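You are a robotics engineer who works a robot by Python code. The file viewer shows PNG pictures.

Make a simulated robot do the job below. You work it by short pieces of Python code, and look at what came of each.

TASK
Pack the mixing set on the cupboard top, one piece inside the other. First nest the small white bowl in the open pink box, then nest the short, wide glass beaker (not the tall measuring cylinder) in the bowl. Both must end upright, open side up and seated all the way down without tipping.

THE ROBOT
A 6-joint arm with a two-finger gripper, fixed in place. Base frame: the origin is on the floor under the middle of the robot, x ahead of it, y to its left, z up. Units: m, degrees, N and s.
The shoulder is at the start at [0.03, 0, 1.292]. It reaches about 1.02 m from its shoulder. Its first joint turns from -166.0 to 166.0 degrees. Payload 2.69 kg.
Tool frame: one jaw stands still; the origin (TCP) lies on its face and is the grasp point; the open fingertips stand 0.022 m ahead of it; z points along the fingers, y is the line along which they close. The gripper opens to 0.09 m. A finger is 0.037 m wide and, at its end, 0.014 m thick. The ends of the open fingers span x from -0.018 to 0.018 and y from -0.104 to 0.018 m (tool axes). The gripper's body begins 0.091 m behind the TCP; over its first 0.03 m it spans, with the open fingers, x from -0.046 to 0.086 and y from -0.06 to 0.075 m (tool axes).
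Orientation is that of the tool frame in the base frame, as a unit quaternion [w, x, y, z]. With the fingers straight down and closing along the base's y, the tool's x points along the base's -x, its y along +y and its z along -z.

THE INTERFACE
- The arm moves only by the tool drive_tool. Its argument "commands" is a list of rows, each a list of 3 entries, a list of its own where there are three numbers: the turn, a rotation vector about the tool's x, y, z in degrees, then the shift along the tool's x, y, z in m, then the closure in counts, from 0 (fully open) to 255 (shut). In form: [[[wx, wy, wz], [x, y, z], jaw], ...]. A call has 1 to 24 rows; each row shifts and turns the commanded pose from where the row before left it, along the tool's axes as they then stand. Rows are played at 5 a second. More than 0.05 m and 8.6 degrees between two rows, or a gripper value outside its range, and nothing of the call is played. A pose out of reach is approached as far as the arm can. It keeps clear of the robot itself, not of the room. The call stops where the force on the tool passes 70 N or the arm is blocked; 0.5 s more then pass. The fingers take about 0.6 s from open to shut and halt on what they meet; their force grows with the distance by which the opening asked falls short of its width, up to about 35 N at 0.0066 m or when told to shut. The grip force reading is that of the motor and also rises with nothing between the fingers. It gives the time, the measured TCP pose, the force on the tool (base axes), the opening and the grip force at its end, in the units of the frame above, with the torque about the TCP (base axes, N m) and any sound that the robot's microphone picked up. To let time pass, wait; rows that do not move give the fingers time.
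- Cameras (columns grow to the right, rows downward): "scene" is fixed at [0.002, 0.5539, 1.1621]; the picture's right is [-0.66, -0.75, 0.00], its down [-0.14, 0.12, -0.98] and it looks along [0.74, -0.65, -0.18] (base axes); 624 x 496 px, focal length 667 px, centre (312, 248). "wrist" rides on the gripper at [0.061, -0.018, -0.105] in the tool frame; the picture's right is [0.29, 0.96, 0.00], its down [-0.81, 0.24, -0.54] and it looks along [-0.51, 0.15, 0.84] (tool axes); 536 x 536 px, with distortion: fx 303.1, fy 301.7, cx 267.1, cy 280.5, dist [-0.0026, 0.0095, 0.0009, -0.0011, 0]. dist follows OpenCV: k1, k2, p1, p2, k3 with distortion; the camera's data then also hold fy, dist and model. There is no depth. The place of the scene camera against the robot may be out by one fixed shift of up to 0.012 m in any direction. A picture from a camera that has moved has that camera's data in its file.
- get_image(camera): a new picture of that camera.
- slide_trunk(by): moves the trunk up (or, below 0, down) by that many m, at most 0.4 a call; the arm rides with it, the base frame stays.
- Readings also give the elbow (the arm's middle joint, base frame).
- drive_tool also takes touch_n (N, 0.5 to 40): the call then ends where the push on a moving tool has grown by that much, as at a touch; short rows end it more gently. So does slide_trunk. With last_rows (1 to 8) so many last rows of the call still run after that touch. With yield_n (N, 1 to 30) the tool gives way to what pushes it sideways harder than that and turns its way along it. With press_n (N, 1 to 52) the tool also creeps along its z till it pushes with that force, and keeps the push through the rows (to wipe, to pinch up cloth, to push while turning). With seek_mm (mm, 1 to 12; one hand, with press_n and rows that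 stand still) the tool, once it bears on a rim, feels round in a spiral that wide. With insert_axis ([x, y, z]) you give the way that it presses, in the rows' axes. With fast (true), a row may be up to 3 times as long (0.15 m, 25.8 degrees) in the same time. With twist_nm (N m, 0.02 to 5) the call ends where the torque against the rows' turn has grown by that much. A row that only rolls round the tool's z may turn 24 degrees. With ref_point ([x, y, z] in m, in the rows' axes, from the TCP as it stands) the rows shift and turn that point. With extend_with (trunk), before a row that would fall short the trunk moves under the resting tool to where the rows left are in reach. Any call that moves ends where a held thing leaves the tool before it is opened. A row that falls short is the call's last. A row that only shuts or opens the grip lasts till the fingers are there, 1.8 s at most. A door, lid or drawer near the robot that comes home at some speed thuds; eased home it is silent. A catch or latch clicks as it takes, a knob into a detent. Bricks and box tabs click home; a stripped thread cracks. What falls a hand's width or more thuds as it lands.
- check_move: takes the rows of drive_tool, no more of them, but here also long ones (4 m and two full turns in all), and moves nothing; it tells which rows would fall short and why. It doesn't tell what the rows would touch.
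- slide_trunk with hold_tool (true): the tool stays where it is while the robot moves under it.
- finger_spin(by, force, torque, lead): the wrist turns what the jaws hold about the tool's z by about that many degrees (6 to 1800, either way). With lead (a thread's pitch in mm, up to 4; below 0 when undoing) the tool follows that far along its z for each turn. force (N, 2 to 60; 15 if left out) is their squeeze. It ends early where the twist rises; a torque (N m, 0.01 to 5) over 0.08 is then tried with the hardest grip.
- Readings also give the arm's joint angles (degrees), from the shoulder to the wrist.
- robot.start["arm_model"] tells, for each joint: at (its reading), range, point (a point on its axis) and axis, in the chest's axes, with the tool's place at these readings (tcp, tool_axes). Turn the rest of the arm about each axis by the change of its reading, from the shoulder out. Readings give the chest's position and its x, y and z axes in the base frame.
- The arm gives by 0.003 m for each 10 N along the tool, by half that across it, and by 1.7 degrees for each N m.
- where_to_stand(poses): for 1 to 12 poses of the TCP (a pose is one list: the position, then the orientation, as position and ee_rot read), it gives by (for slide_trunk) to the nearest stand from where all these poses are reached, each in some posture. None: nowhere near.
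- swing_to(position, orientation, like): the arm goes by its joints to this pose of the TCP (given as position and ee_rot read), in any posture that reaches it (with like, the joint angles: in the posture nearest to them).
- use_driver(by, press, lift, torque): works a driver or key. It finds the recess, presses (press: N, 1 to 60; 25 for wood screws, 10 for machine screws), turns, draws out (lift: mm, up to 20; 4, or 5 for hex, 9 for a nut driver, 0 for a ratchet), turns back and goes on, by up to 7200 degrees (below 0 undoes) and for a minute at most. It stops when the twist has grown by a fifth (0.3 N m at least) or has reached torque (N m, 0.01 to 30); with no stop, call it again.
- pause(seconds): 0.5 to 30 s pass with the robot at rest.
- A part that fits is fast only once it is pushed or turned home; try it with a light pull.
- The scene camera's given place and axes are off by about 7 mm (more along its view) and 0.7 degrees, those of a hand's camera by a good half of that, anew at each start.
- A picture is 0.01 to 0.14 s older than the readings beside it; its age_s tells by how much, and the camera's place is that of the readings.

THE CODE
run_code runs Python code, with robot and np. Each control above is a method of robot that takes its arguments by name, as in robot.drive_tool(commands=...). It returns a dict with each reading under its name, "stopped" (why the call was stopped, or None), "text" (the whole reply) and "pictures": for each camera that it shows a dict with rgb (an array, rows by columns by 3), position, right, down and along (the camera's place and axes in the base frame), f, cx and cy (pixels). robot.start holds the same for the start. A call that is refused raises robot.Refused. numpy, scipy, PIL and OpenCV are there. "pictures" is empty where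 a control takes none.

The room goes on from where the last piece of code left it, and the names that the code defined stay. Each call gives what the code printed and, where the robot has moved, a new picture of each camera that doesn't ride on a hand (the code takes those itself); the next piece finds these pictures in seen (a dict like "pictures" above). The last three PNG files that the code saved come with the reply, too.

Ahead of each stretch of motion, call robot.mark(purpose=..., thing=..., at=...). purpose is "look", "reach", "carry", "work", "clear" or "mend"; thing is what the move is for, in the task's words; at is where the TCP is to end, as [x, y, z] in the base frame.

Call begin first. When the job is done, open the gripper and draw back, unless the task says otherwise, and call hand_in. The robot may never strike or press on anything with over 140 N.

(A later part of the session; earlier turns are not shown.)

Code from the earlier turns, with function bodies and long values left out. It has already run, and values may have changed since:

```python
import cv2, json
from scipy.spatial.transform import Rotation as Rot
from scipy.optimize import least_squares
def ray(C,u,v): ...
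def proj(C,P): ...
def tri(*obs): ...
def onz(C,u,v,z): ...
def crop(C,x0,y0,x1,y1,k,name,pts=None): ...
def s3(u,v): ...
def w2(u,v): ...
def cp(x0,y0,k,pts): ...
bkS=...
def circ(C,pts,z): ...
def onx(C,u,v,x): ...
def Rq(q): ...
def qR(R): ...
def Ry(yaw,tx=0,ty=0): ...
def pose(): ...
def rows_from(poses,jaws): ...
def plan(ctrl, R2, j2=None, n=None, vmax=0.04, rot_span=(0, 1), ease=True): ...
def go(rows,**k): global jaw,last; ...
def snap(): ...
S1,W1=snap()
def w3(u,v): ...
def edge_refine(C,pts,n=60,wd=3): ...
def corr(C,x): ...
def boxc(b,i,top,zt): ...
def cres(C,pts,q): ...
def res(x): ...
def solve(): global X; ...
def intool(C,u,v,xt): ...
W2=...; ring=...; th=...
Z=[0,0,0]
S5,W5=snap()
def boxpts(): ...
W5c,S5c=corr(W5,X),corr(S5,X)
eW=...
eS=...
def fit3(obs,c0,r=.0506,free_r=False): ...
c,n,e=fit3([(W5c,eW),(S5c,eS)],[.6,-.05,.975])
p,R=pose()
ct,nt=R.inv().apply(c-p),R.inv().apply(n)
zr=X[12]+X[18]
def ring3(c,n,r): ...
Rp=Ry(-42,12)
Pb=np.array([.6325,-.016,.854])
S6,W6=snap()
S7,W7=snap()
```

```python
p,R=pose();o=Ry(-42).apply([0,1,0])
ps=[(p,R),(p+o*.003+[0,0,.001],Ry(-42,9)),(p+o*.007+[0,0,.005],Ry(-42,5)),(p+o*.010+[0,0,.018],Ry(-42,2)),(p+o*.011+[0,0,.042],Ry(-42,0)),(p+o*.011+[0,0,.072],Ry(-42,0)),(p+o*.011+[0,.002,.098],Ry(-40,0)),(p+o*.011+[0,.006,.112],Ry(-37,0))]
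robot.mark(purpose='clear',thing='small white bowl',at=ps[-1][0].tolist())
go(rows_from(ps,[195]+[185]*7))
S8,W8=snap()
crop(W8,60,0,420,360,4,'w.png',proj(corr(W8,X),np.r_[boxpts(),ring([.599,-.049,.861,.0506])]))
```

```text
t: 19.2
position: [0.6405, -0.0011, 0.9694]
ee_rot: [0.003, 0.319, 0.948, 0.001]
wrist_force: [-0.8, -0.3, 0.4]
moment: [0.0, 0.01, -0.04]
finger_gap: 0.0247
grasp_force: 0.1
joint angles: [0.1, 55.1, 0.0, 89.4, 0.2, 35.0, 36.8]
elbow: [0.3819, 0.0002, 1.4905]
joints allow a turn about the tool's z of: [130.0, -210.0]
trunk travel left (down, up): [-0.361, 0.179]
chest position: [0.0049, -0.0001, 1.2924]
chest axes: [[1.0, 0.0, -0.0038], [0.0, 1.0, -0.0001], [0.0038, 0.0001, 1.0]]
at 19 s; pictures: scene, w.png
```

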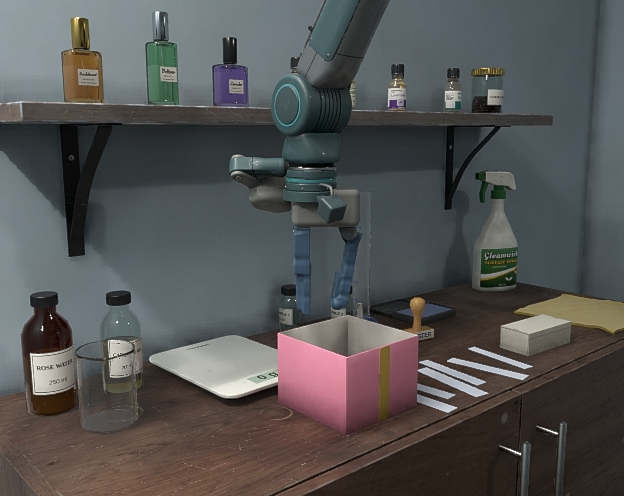

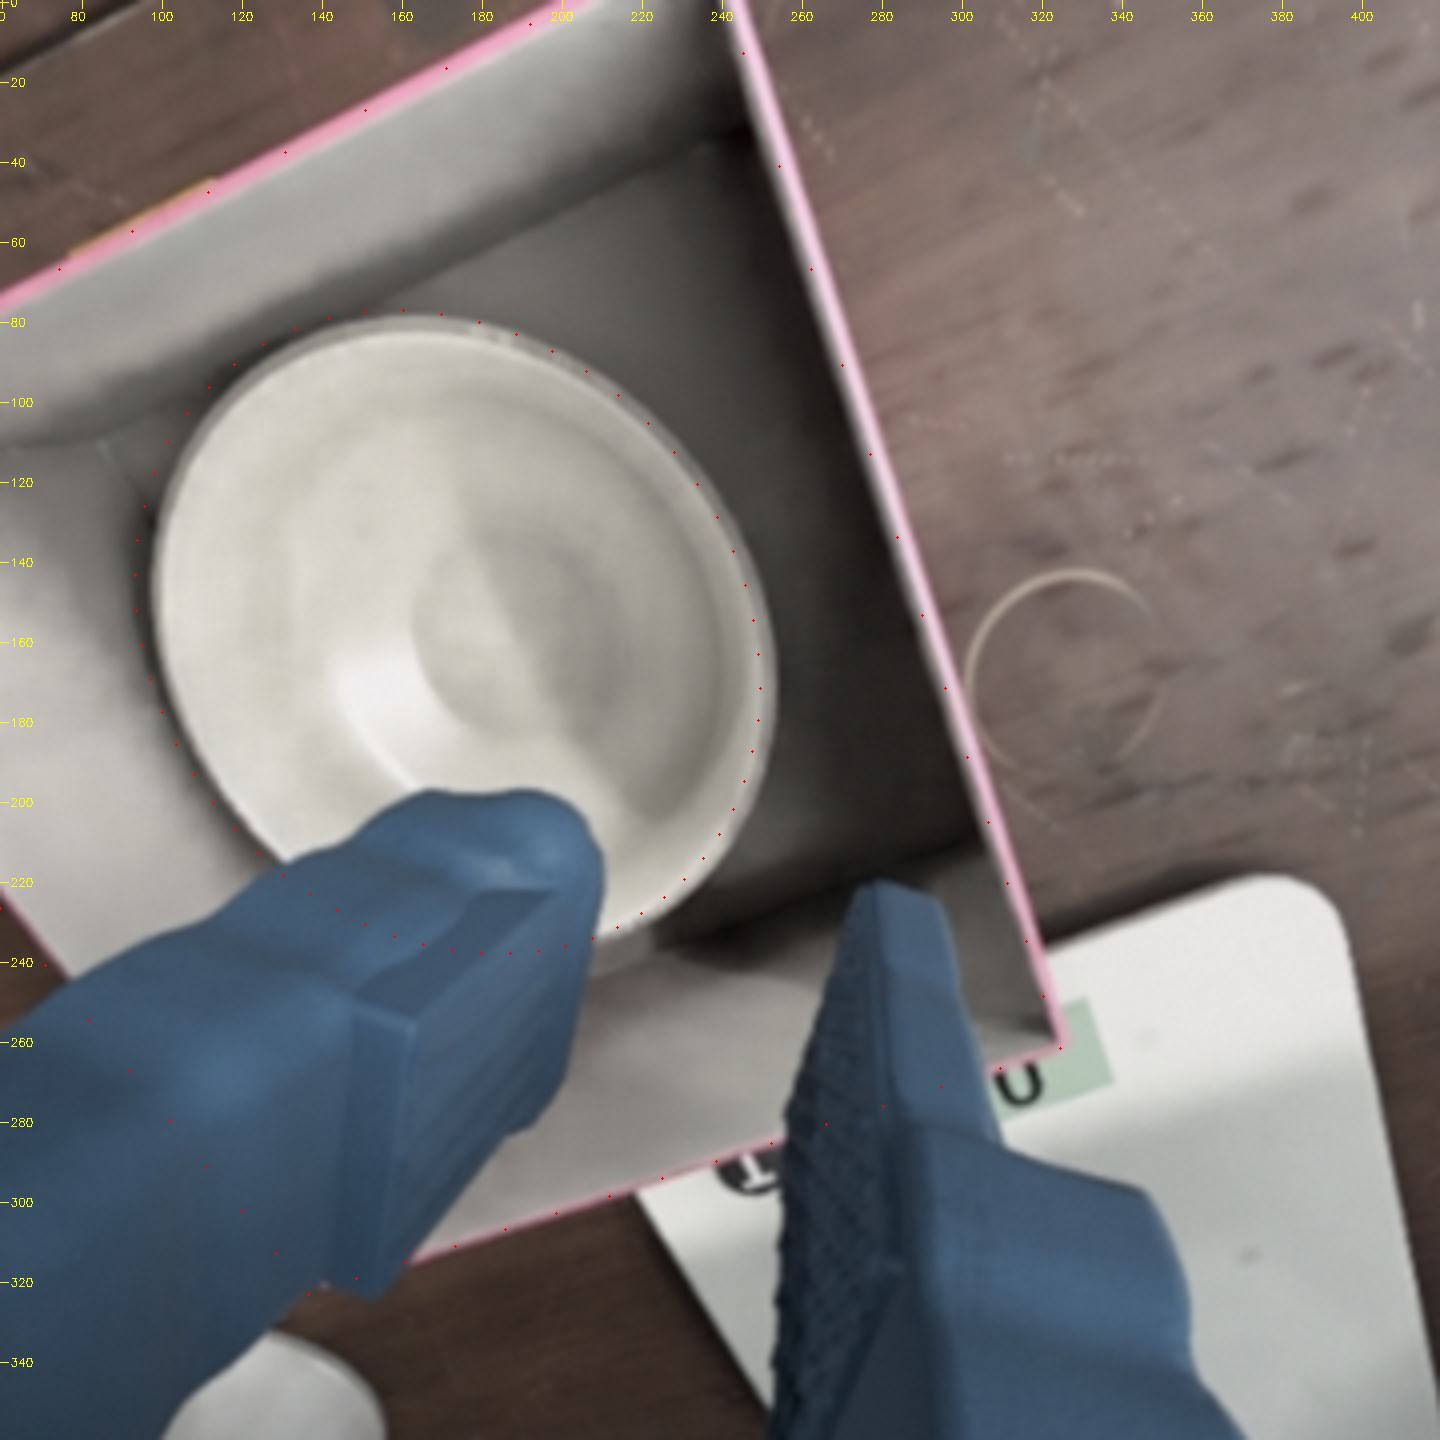

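```python
W8c,S8c=corr(W8,X),corr(S8,X)
e8=cp(60,0,4,[(283,860),(225,790),(175,700),(153,600),(163,490),(215,398),(300,338),(410,315),(510,328),(600,370),(680,440),(740,530),(772,630),(775,730),(750,820),(700,890),(640,928)])
cb,nb,e=fit3([(W8c,e8)],[.6,-.047,.861]);print(cb,nb,e,circ(W8c,e8,.8615))
W1c,W2c=corr(W1,X),corr(W2,X)
print('back',onz(W2c,*w3(1500,1476),X[12]),onz(W1c,*w3(1392,1113),X[12]),onz(S8c,*s3(0,1195)[1:],X[12]))
for xw in(.935,.95,.965):
  a=onx(S8c,*s3(207,768)[1:],xw);p,d=ray(S8c,*s3(345,372)[1:]);print(a,p+d*(a[1]-p[1])/d[1])
print([onx(S8c,*s3(*p)[1:],.78) for p in[(68,310),(70,365)]])
print('carrier',onz(S8c,*s3(370,1160)[1:],X[12]))
K=np.array([X[23],X[24],X[25]])
for yaw in(0,15):
  for ph in(10,15,20):
    Rk=Ry(yaw,0,-ph);Gk=K+Rk.apply([0,1,0])*.036+[0,0,-.012]
    print(yaw,ph,Rk.apply([0,0,1]),'wrist',Gk+Rk.apply([0,0,-.238]),robot.check_move(commands=rows_from([(Gk+[-.01,0,.05],Rk),(Gk,Rk)],[185]*2))['text'])
```

```text
[ 0.6005 -0.046   0.8636] [ 0.0293 -0.0451  0.9986] 0.3813838464859129 (array([ 0.6005, -0.0462,  0.0507]), np.float64(0.00044708977907044))
back [0.9425 0.3168 0.8162] [0.9412 0.3491 0.8162] [0.9321 0.3045 0.8162]
[0.935  0.1961 0.9998] [0.7625 0.1961 1.1838]
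[0.95   0.1904 0.9969] [0.7747 0.1904 1.1838]
[0.965  0.1848 0.994 ] [0.7869 0.1848 1.1839]
[array([0.78  , 0.2943, 1.2059]), array([0.78  , 0.295 , 1.1861])]
carrier [0.8605 0.159  0.8162]
0 10 [ 0.1736  0.     -0.9848] wrist [0.7252 0.2582 1.1326] every row is in reach
0 15 [ 0.2588  0.     -0.9659] wrist [0.7049 0.2582 1.1281] every row is in reach
0 20 [ 0.342   0.     -0.9397] wrist [0.6851 0.2582 1.1219] every row is in reach
15 10 [ 0.1677  0.0449 -0.9848] wrist [0.7173 0.2463 1.1326] every row is in reach
15 15 [ 0.25    0.067  -0.9659] wrist [0.6977 0.2411 1.1281] every row is in reach
15 20 [ 0.3304  0.0885 -0.9397] wrist [0.6786 0.236  1.1219] every row is in reach
at 19 s; pictures: scene
```

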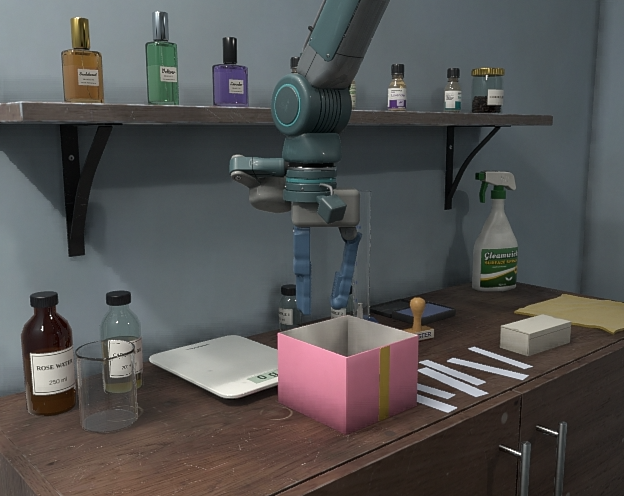

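```python
crop(S8,0,90,140,270,7,'a.png');crop(S8,430,100,570,220,7,'b.png')
p,R=pose();wc=p+R.apply([0,0,-.238])
t=np.linspace(0,2*np.pi,40)
crop(S8,220,20,390,240,6,'c.png',proj(S8c,np.concatenate([wc+np.c_[.045*np.cos(t),yy+0*t,.045*np.sin(t)] for yy in(-.035,.035)])))
for xw in (.942,):
    print('brackets',onx(S8c,*s3(230,766)[1:],xw),onx(S8c,*s3(1344,628)[1:],xw))
for x in(.70,.72,.74,.76,.78):
    a,b=onx(S8c,22.5,112,x),onx(S8c,552.5,120,x);print(x,a,b,(a[1]+b[1])/2)
```

```text
brackets [0.942  0.1823 0.998 ] [ 0.942 -0.679  0.996]
0.7 [0.7    0.3208 1.1944] [ 0.7    -0.6844  1.1933] -0.18182132791826494
0.72 [0.72   0.3143 1.1949] [ 0.72   -0.7198  1.1937] -0.202748678014754
0.74 [0.74   0.3078 1.1953] [ 0.74   -0.7551  1.1941] -0.22367602811124312
0.76 [0.76   0.3013 1.1958] [ 0.76   -0.7905  1.1945] -0.24460337820773206
0.78 [0.78   0.2948 1.1962] [ 0.78   -0.8259  1.1949] -0.2655307283042212
at 19 s; pictures: a.png, b.png, c.png
```

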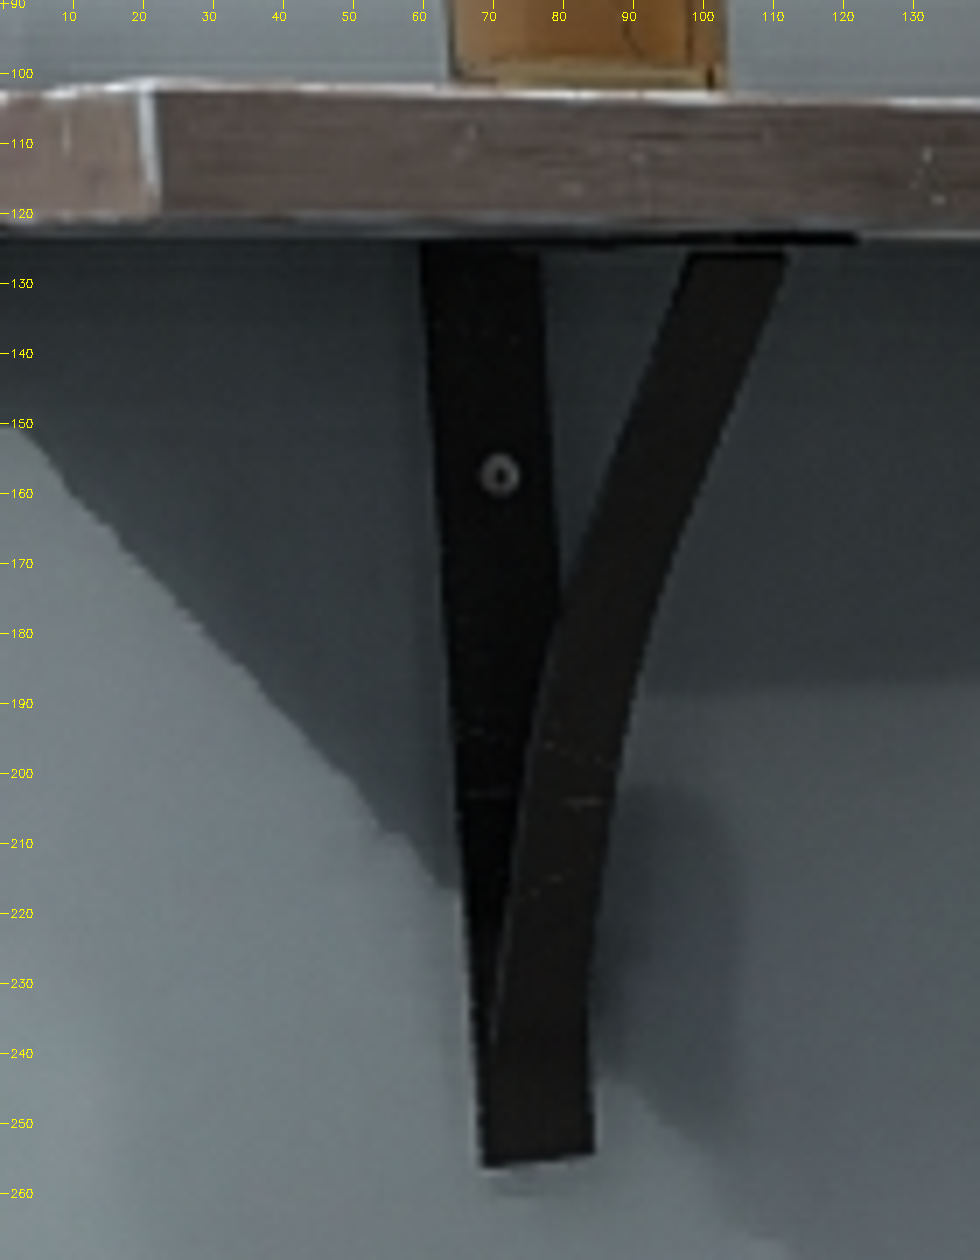

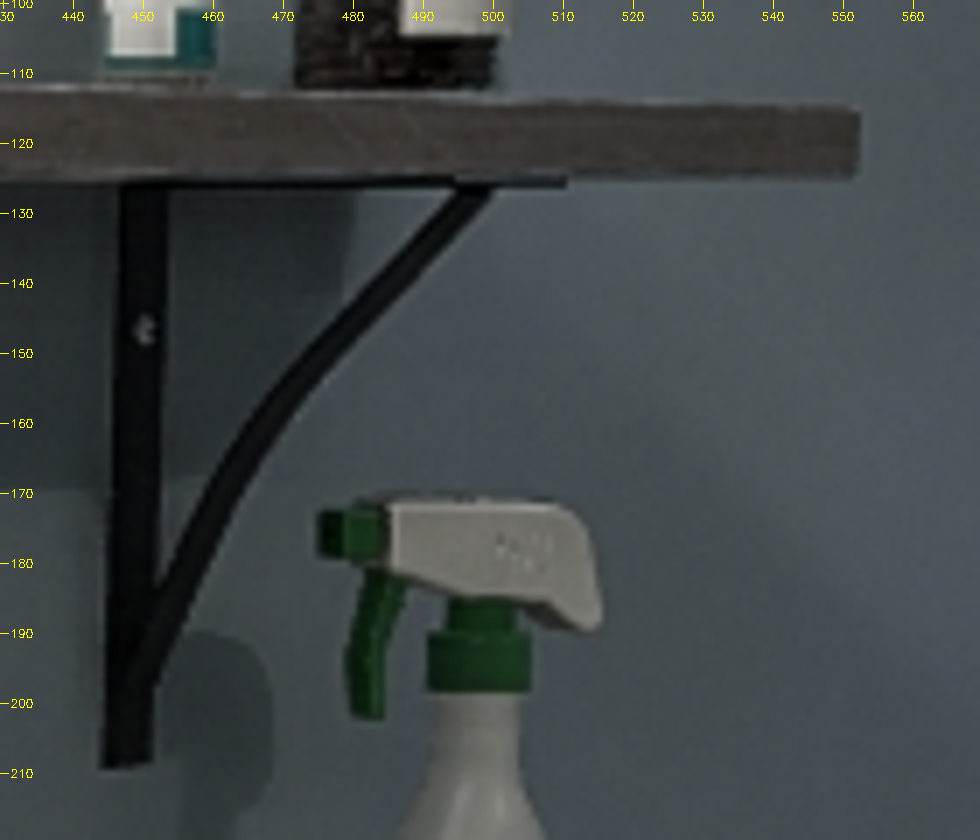

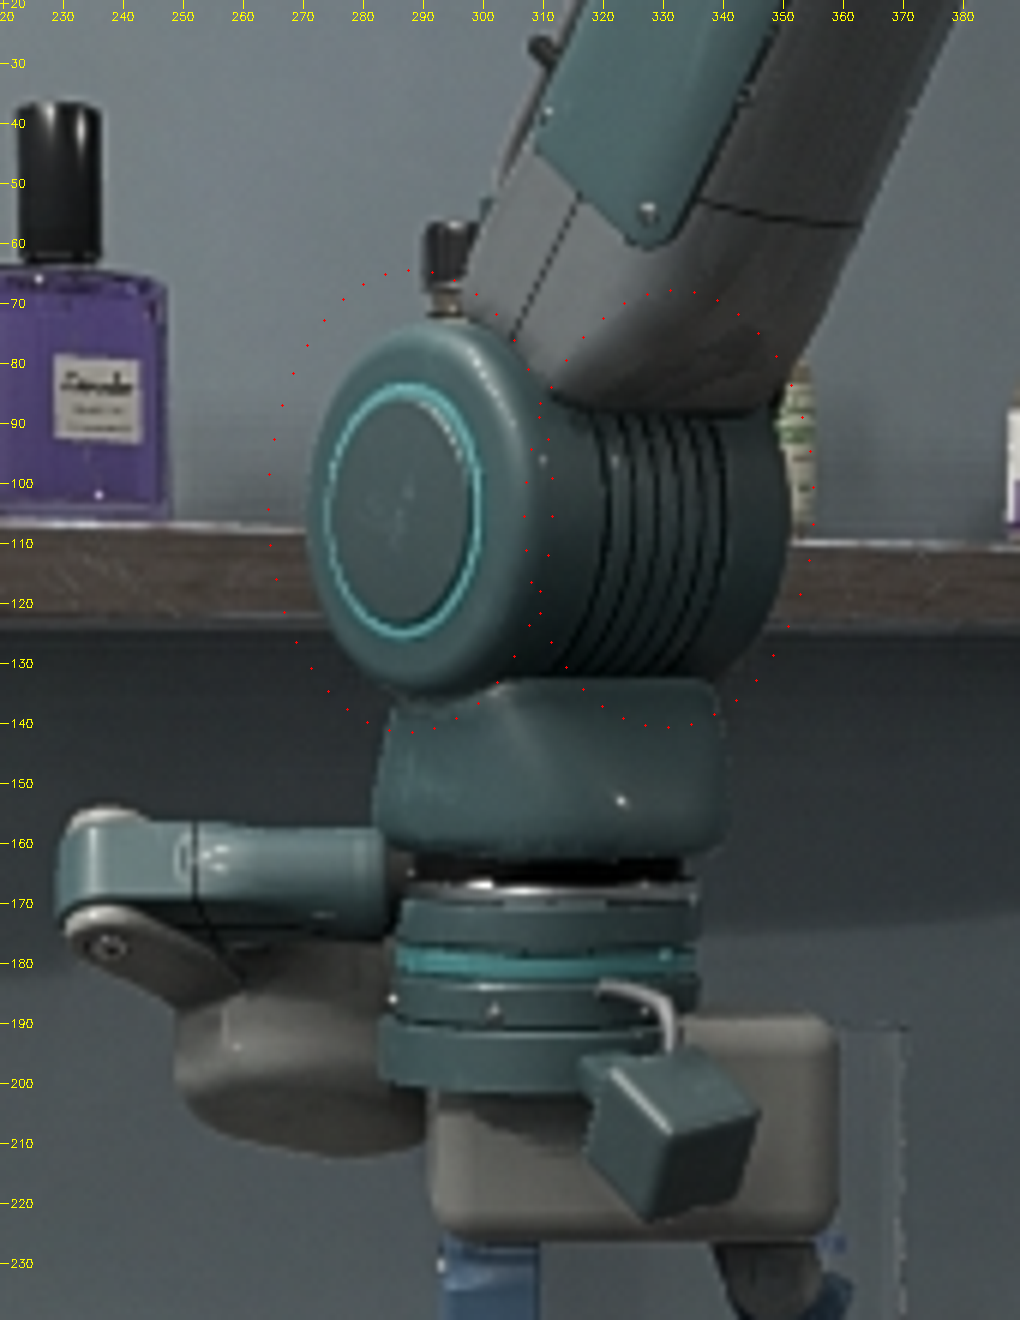

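```python
Rk=Ry(12,0,-17);ok=Rk.apply([0,1,0]);fw=Ry(12).apply([-1,0,0])
Gk=K+ok*.036+[0,0,-.013]-fw*.001
prek=Gk+ok*.006-fw*.007+[0,0,.055]
rows=plan([[.67,.12,.985],prek-fw*.02+[0,0,.03],prek],Rk,185)
t=robot.check_move(commands=rows)['text'];print(len(rows),t,Gk)
p,R=pose();m=[]
for r in rows:p=p+R.apply(r[1]);R=R*Rot.from_rotvec(r[0],degrees=True);m.append(np.r_[p,p+R.apply([0,0,-.238])])
print(np.array(m))
if 'every row' in t and np.array(m)[:,3].max()<.69:
    robot.mark(purpose='reach',thing='short, wide glass beaker',at=Gk.tolist())
    go(rows);S9,W9=snap()
    crop(W9,60,80,420,440,4,'w.png',proj(corr(W9,X),np.r_[ring(X[23:27]),ring([X[23],X[24],.817,.034])]));crop(S9,10,240,210,450,6,'s.png')
```

```text
12 every row is in reach [0.7581 0.2573 0.8972]
[[0.6419 0.0045 0.9701 0.639  0.0048 1.2081]
 [0.6459 0.0198 0.9719 0.6392 0.0208 1.2098]
 [0.6523 0.0429 0.9742 0.6398 0.0446 1.2119]
 [0.6612 0.0718 0.9764 0.6413 0.0737 1.2136]
 [0.672  0.1043 0.9781 0.6439 0.1057 1.2144]
 [0.6846 0.1384 0.9787 0.6478 0.1385 1.2139]
 [0.6981 0.1721 0.978  0.653  0.1699 1.2117]
 [0.712  0.2034 0.9756 0.6593 0.1982 1.2076]
 [0.7255 0.2301 0.9712 0.6664 0.2216 1.2016]
 [0.7376 0.2498 0.9647 0.6736 0.2384 1.1936]
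 [0.7466 0.26   0.9566 0.6797 0.2464 1.1846]
 [0.75   0.2617 0.9522 0.6819 0.2472 1.1798]]
t: 22.7
position: [0.7469, 0.2619, 0.9527]
ee_rot: [0.144, -0.105, 0.984, 0.015]
wrist_force: [0.1, 0.9, 0.4]
moment: [0.0, -0.03, 0.01]
finger_gap: 0.0247
grasp_force: 0.0
joint angles: [-20.8, 67.7, 0.0, 65.2, -4.9, 30.5, 12.5]
elbow: [0.3953, 0.1379, 1.4089]
joints allow a turn about the tool's z of: [160.0, -180.0]
trunk travel left (down, up): [-0.361, 0.179]
chest position: [0.0046, 0.0019, 1.2921]
chest axes: [[1.0, 0.0, -0.0041], [0.0, 1.0, -0.0014], [0.0041, 0.0014, 1.0]]
at 23 s; pictures: scene, w.png, s.png
```

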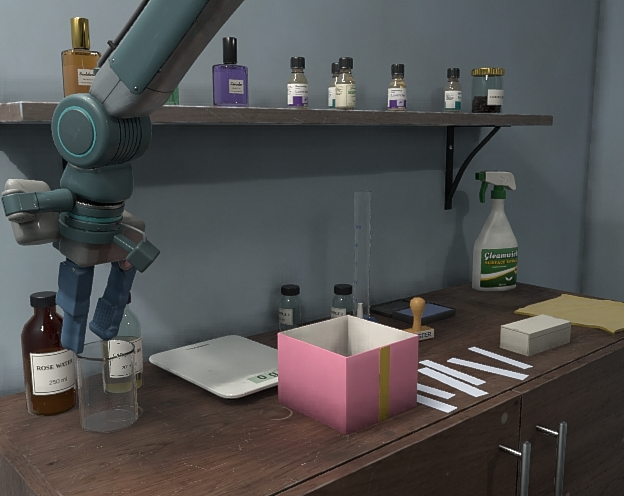

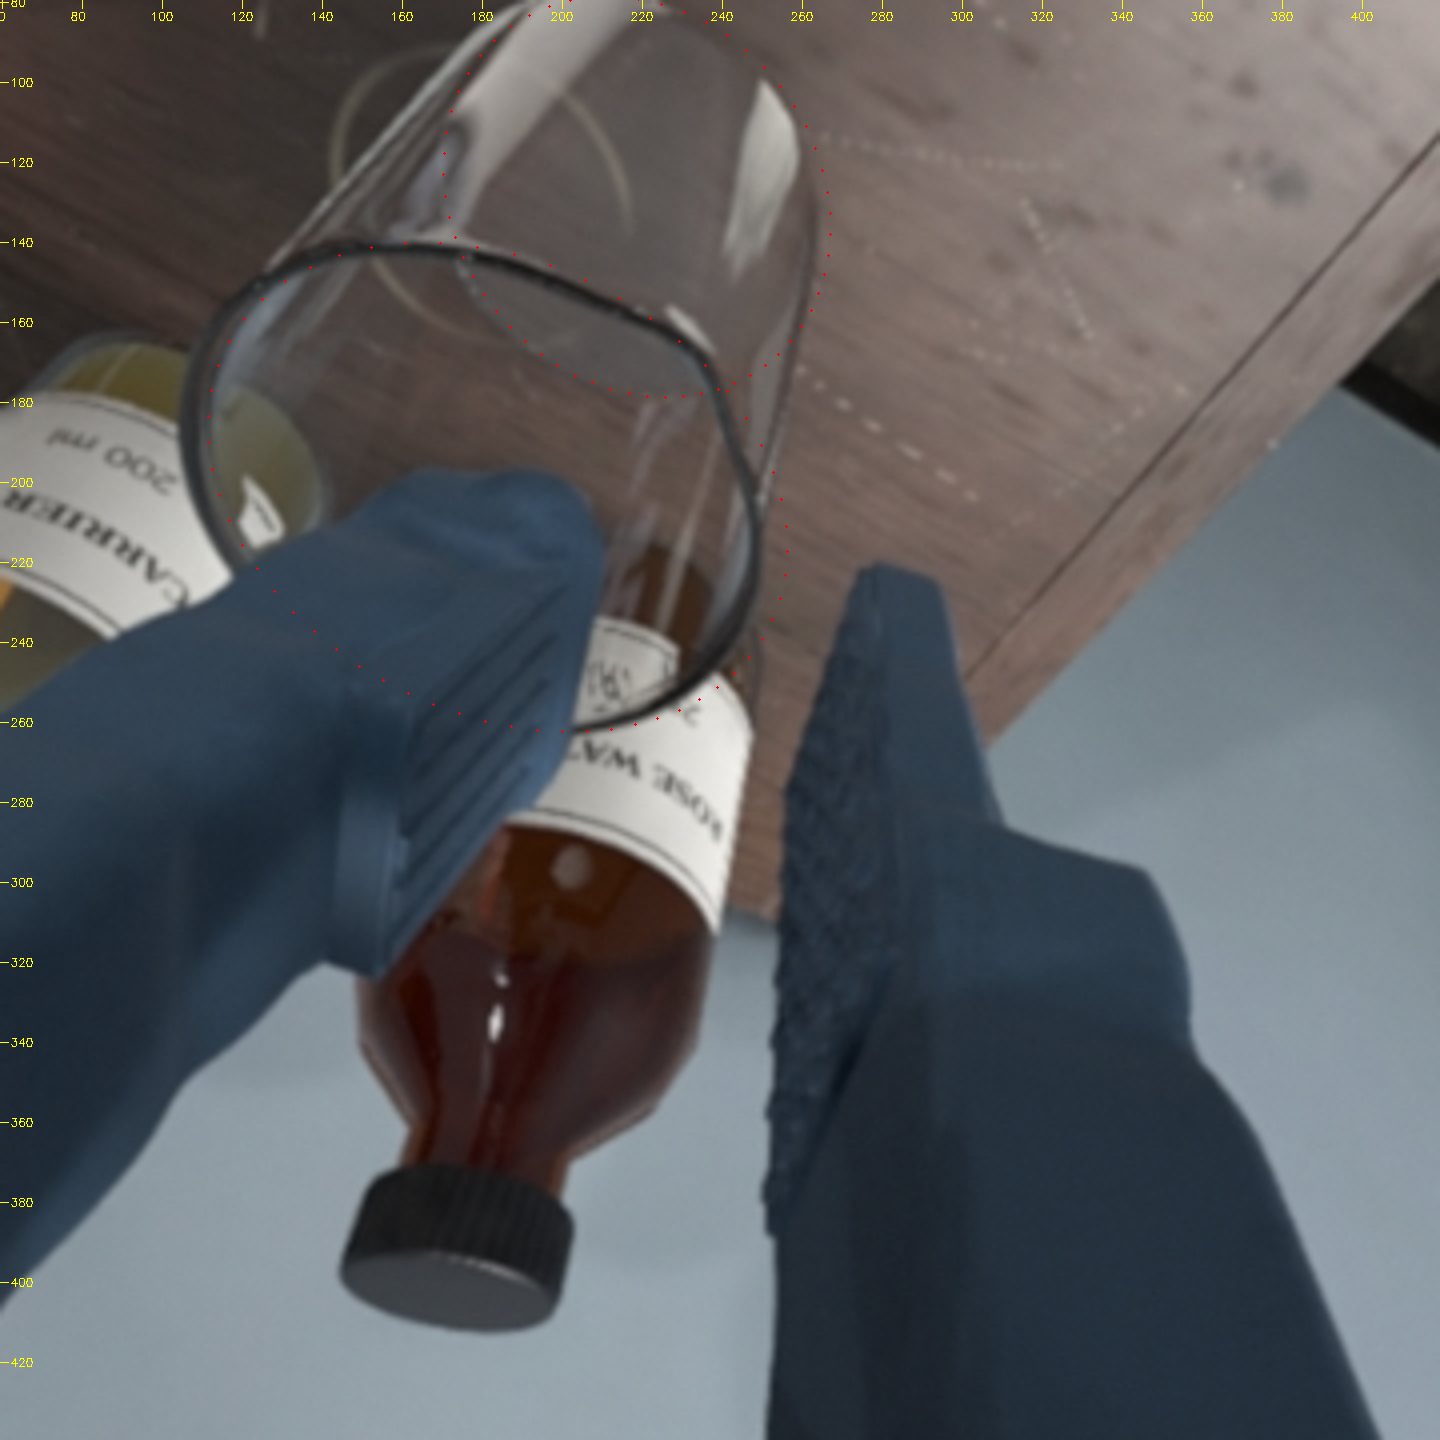

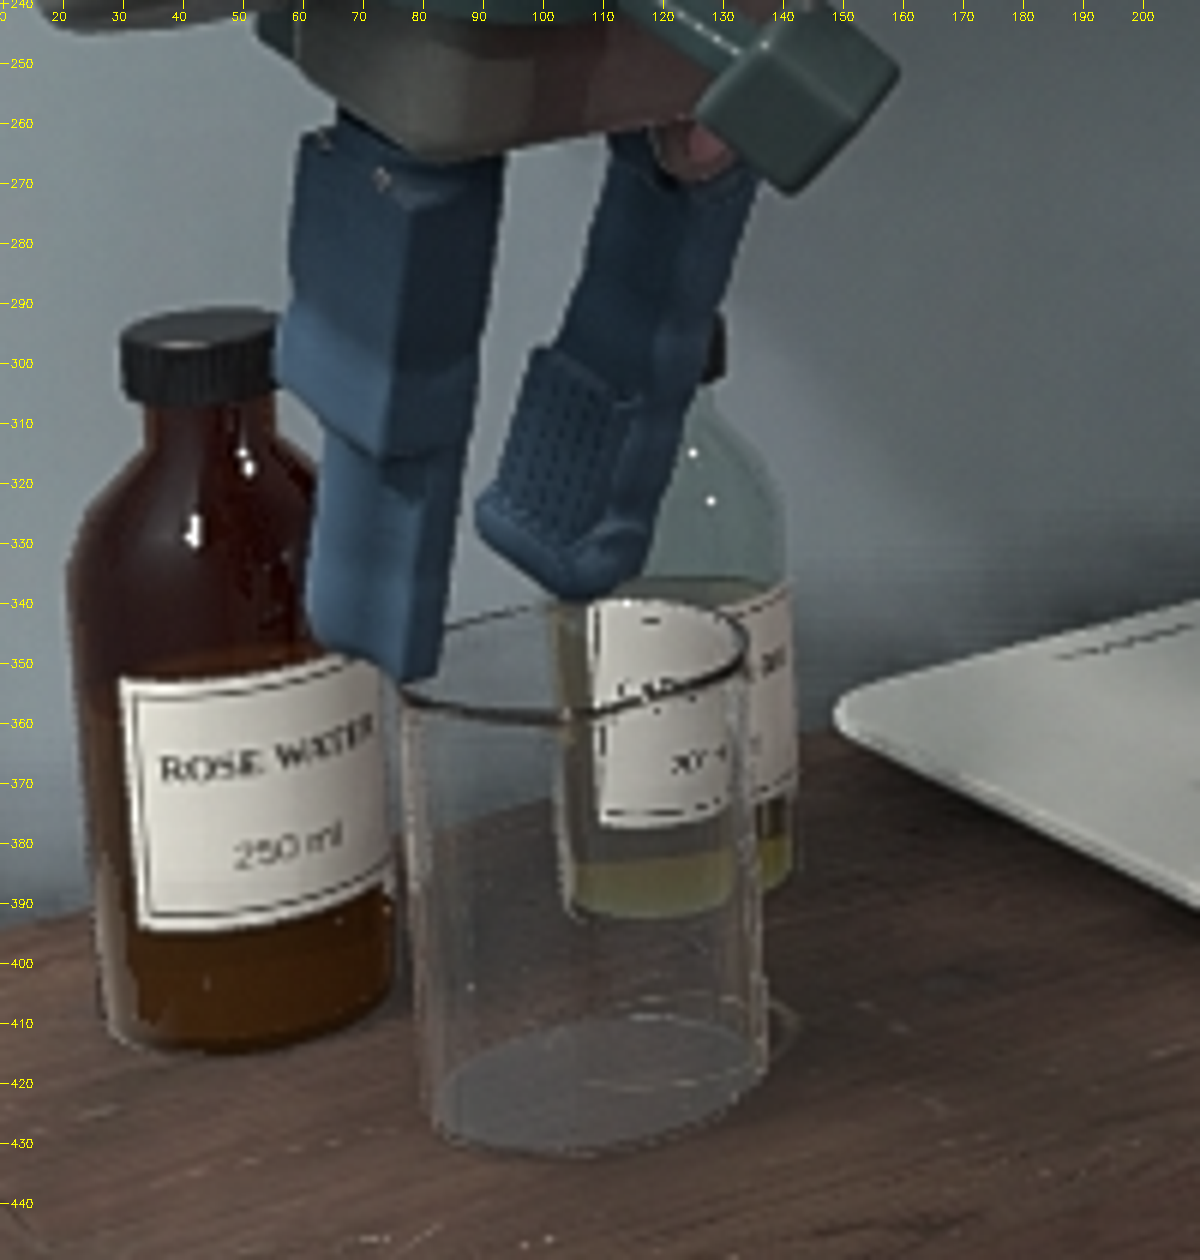

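```python
W9c=corr(W9,X)
e9=cp(60,80,4,[(240,570),(207,515),(191,440),(199,365),(232,308),(290,267),(360,249),(440,250),(520,271),(750,510),(754,560),(742,620),(708,672),(660,709),(590,731)])
for z in(.906,.908,.910,.912):print(z,circ(W9c,e9,z),circ(corr(S9,X),bkS,z))
q,_=circ(W9c,e9,.910);sp=onz(W9c,*cp(60,80,4,[(695,350)])[0],.909)[:2]-q[:2];print('spout',np.degrees(np.arctan2(sp[1],sp[0])),np.linalg.norm(sp))
print('wall r',[ (z,round(np.linalg.norm(onz(W9c,*cp(60,80,4,[(792,385)])[0],z)[:2]-q[:2]),4)) for z in(.85,.86,.87,.88,.89)])
K=np.array([q[0],q[1],.910]);Gk=K+ok*(q[2]+.002)+[0,0,-.014]-fw*.001;print(Gk)
if abs(q[2]-.035)<.002 and np.linalg.norm(q[:2]-X[23:25])<.005:
    robot.mark(purpose='reach',thing='short, wide glass beaker',at=Gk.tolist())
    go(plan([Gk+ok*.006+[0,0,.03],Gk],Rk,185,n=6))
    S10,W10=snap()
    crop(W10,0,40,440,440,3,'w.png',proj(corr(W10,X),ring([*K,q[2]])));crop(S10,10,240,210,450,6,'s.png')
```

```text
0.906 (array([0.7719, 0.2195, 0.0362]), np.float64(0.0003760500229955948)) (array([0.7786, 0.2174, 0.0363]), np.float64(0.0007726819412921602))
0.908 (array([0.7702, 0.2196, 0.0356]), np.float64(0.0003701729385362486)) (array([0.7729, 0.2198, 0.036 ]), np.float64(0.0007670257120792704))
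0.91 (array([0.7686, 0.2196, 0.035 ]), np.float64(0.0003642958540768906)) (array([0.7673, 0.2222, 0.0358]), np.float64(0.000761369482866405))
0.912 (array([0.7669, 0.2197, 0.0345]), np.float64(0.00035841876961754943)) (array([0.7616, 0.2246, 0.0355]), np.float64(0.0007557132536535092))
spout 158.47554739688798 0.03813175987459163
wall r [(0.85, np.float64(0.0354)), (0.86, np.float64(0.035)), (0.87, np.float64(0.0355)), (0.88, np.float64(0.0369)), (0.89, np.float64(0.0391))]
[0.7599 0.2557 0.896 ]
t: 24.4
position: [0.7604, 0.2532, 0.8932]
ee_rot: [0.145, -0.105, 0.984, 0.017]
wrist_force: [-0.5, 0.2, -0.1]
moment: [-0.03, -0.01, 0.0]
finger_gap: 0.0247
grasp_force: 0.1
joint angles: [-19.8, 75.3, 0.0, 58.5, -4.1, 29.4, 11.0]
elbow: [0.4133, 0.1362, 1.3585]
joints allow a turn about the tool's z of: [160.0, -180.0]
trunk travel left (down, up): [-0.361, 0.179]
chest position: [0.0047, 0.0019, 1.2921]
chest axes: [[1.0, 0.0, -0.0042], [0.0, 1.0, -0.0014], [0.0042, 0.0014, 1.0]]
at 24 s; pictures: scene, w.png, s.png
```

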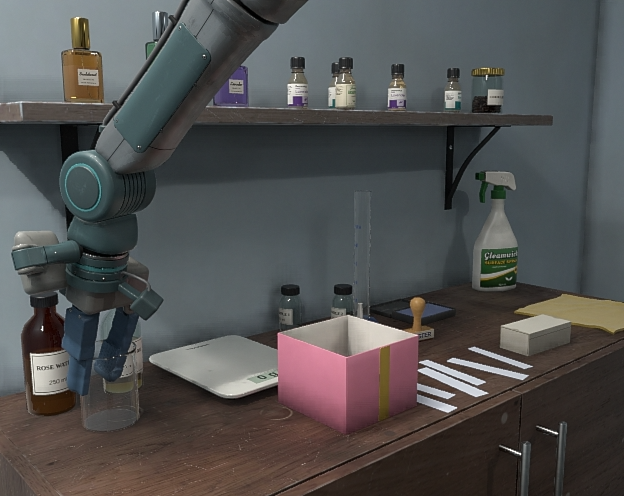

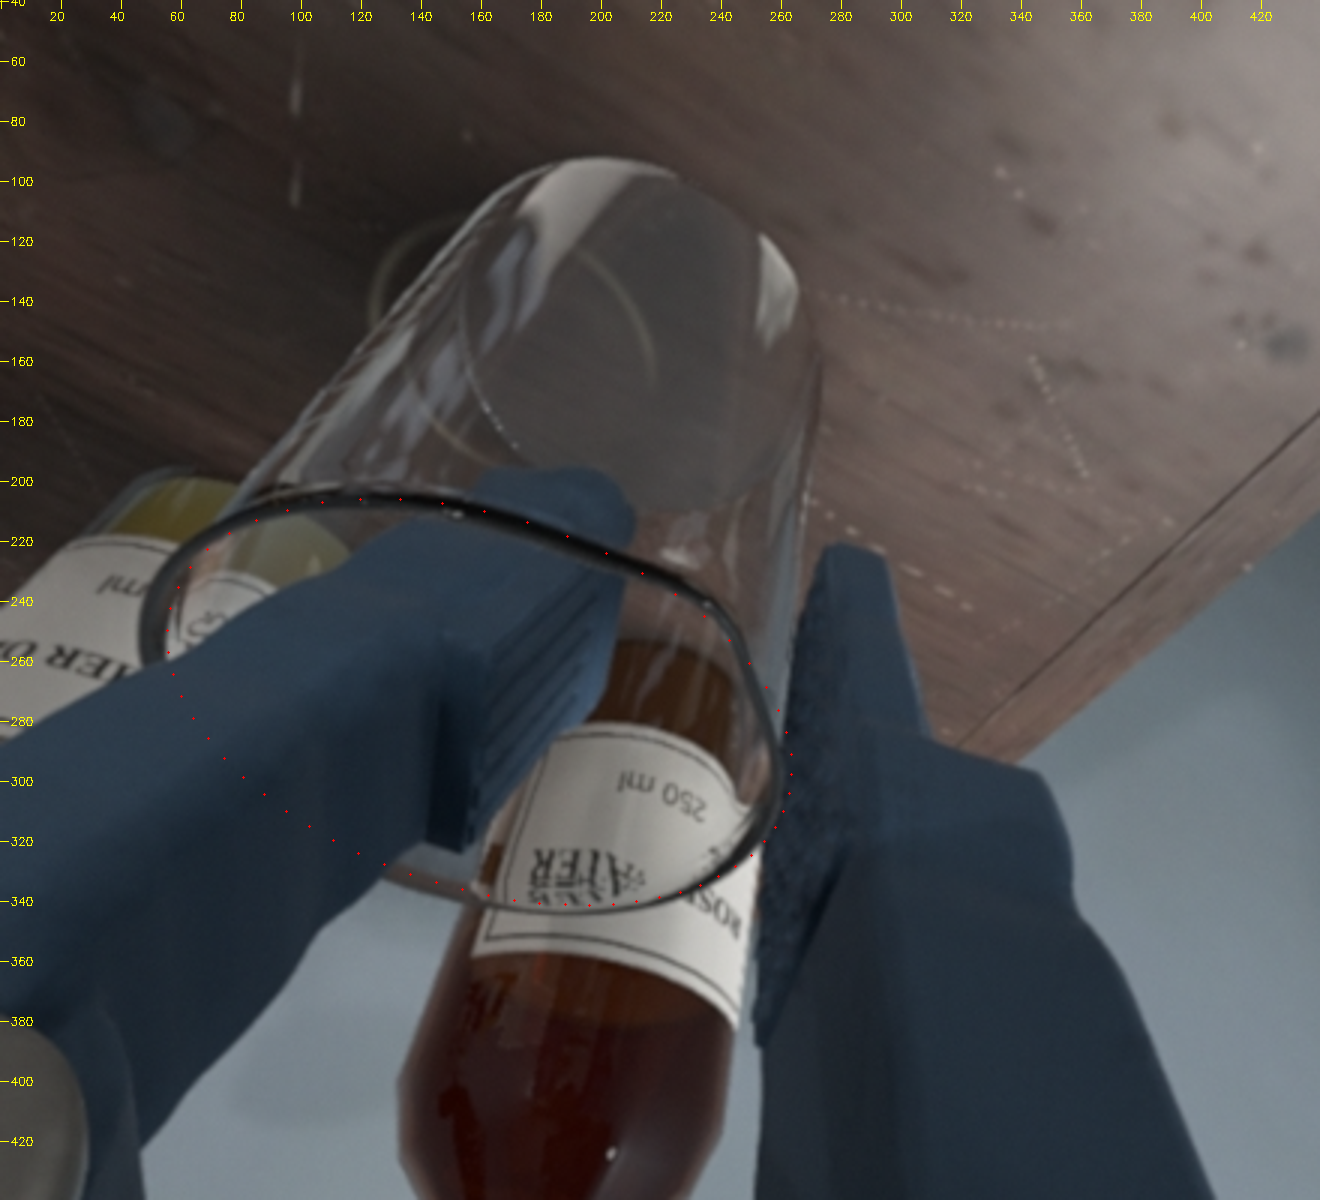

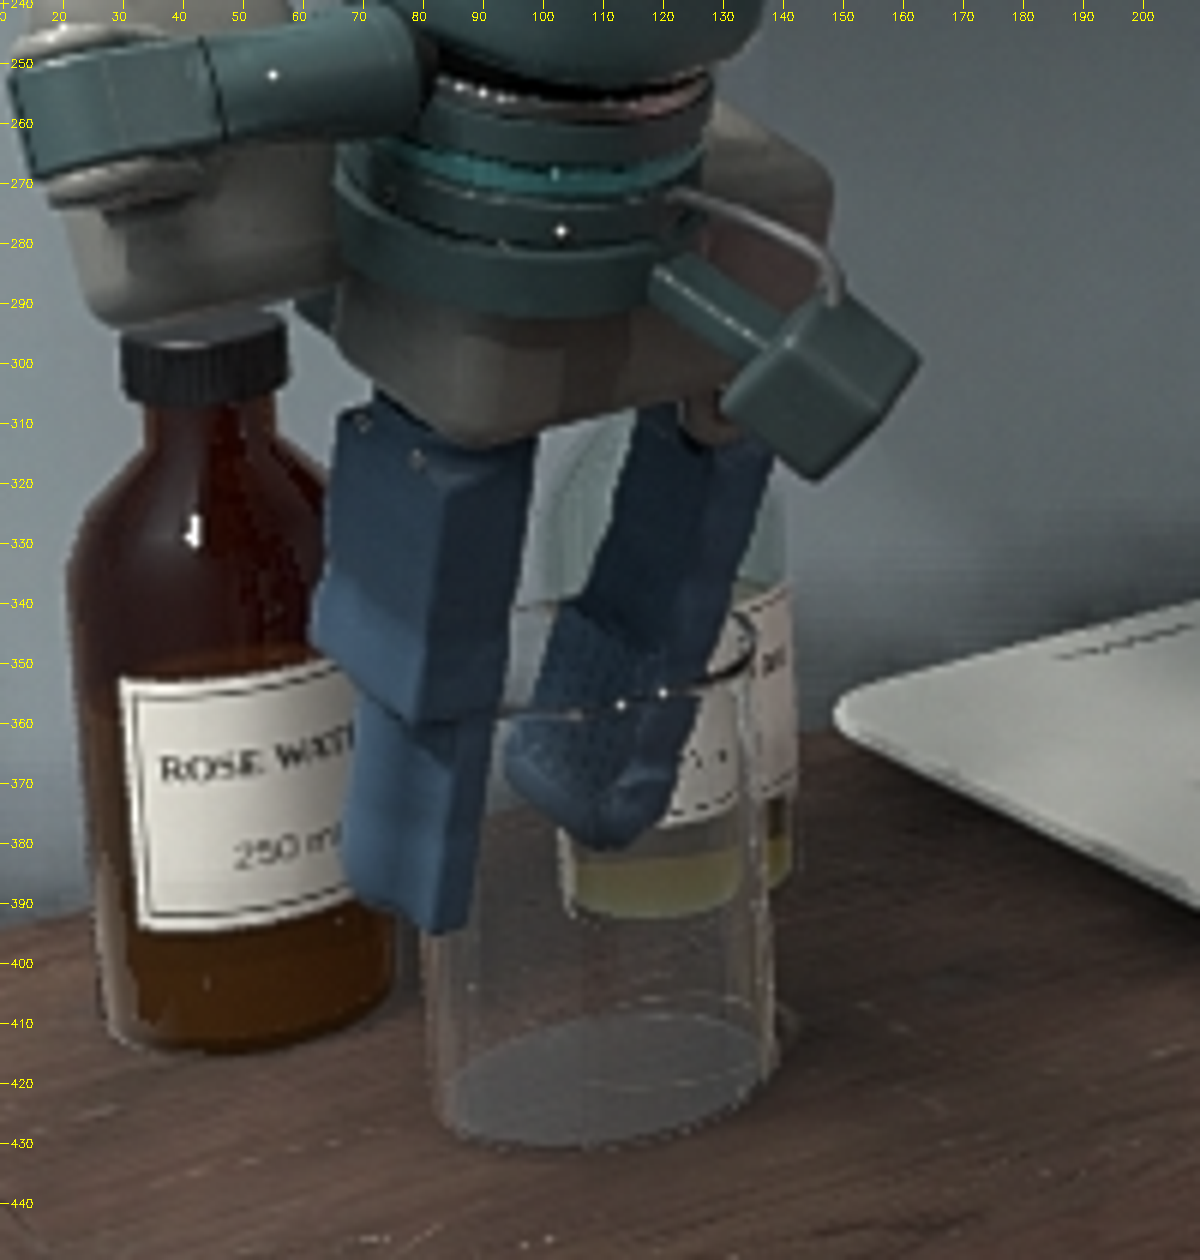

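```python
go([[Z,Z,215],[Z,Z,252]])
S11,W11=snap()
crop(W11,0,40,440,440,3,'w.png',proj(corr(W11,X),ring([*K,q[2]])));crop(S11,10,240,210,450,6,'s.png')
```

```text
t: 25.5
position: [0.7599, 0.2534, 0.8936]
ee_rot: [0.15, -0.105, 0.983, 0.016]
wrist_force: [0.1, 0.1, 0.1]
mean force: [-0.06, -0.02, 0.23]
moment: [-0.05, 0.01, -0.02]
finger_gap: 0.0062
grasp_force: 34.1
joint angles: [-19.9, 74.9, 0.0, 59.4, -4.9, 28.4, 11.7]
elbow: [0.4061, 0.1362, 1.3593]
joints allow a turn about the tool's z of: [160.0, -180.0]
trunk travel left (down, up): [-0.361, 0.179]
chest position: [0.0047, 0.0019, 1.2921]
chest axes: [[1.0, 0.0, -0.0042], [0.0, 1.0, -0.0014], [0.0042, 0.0014, 1.0]]
at 26 s; pictures: scene, w.png, s.png
```

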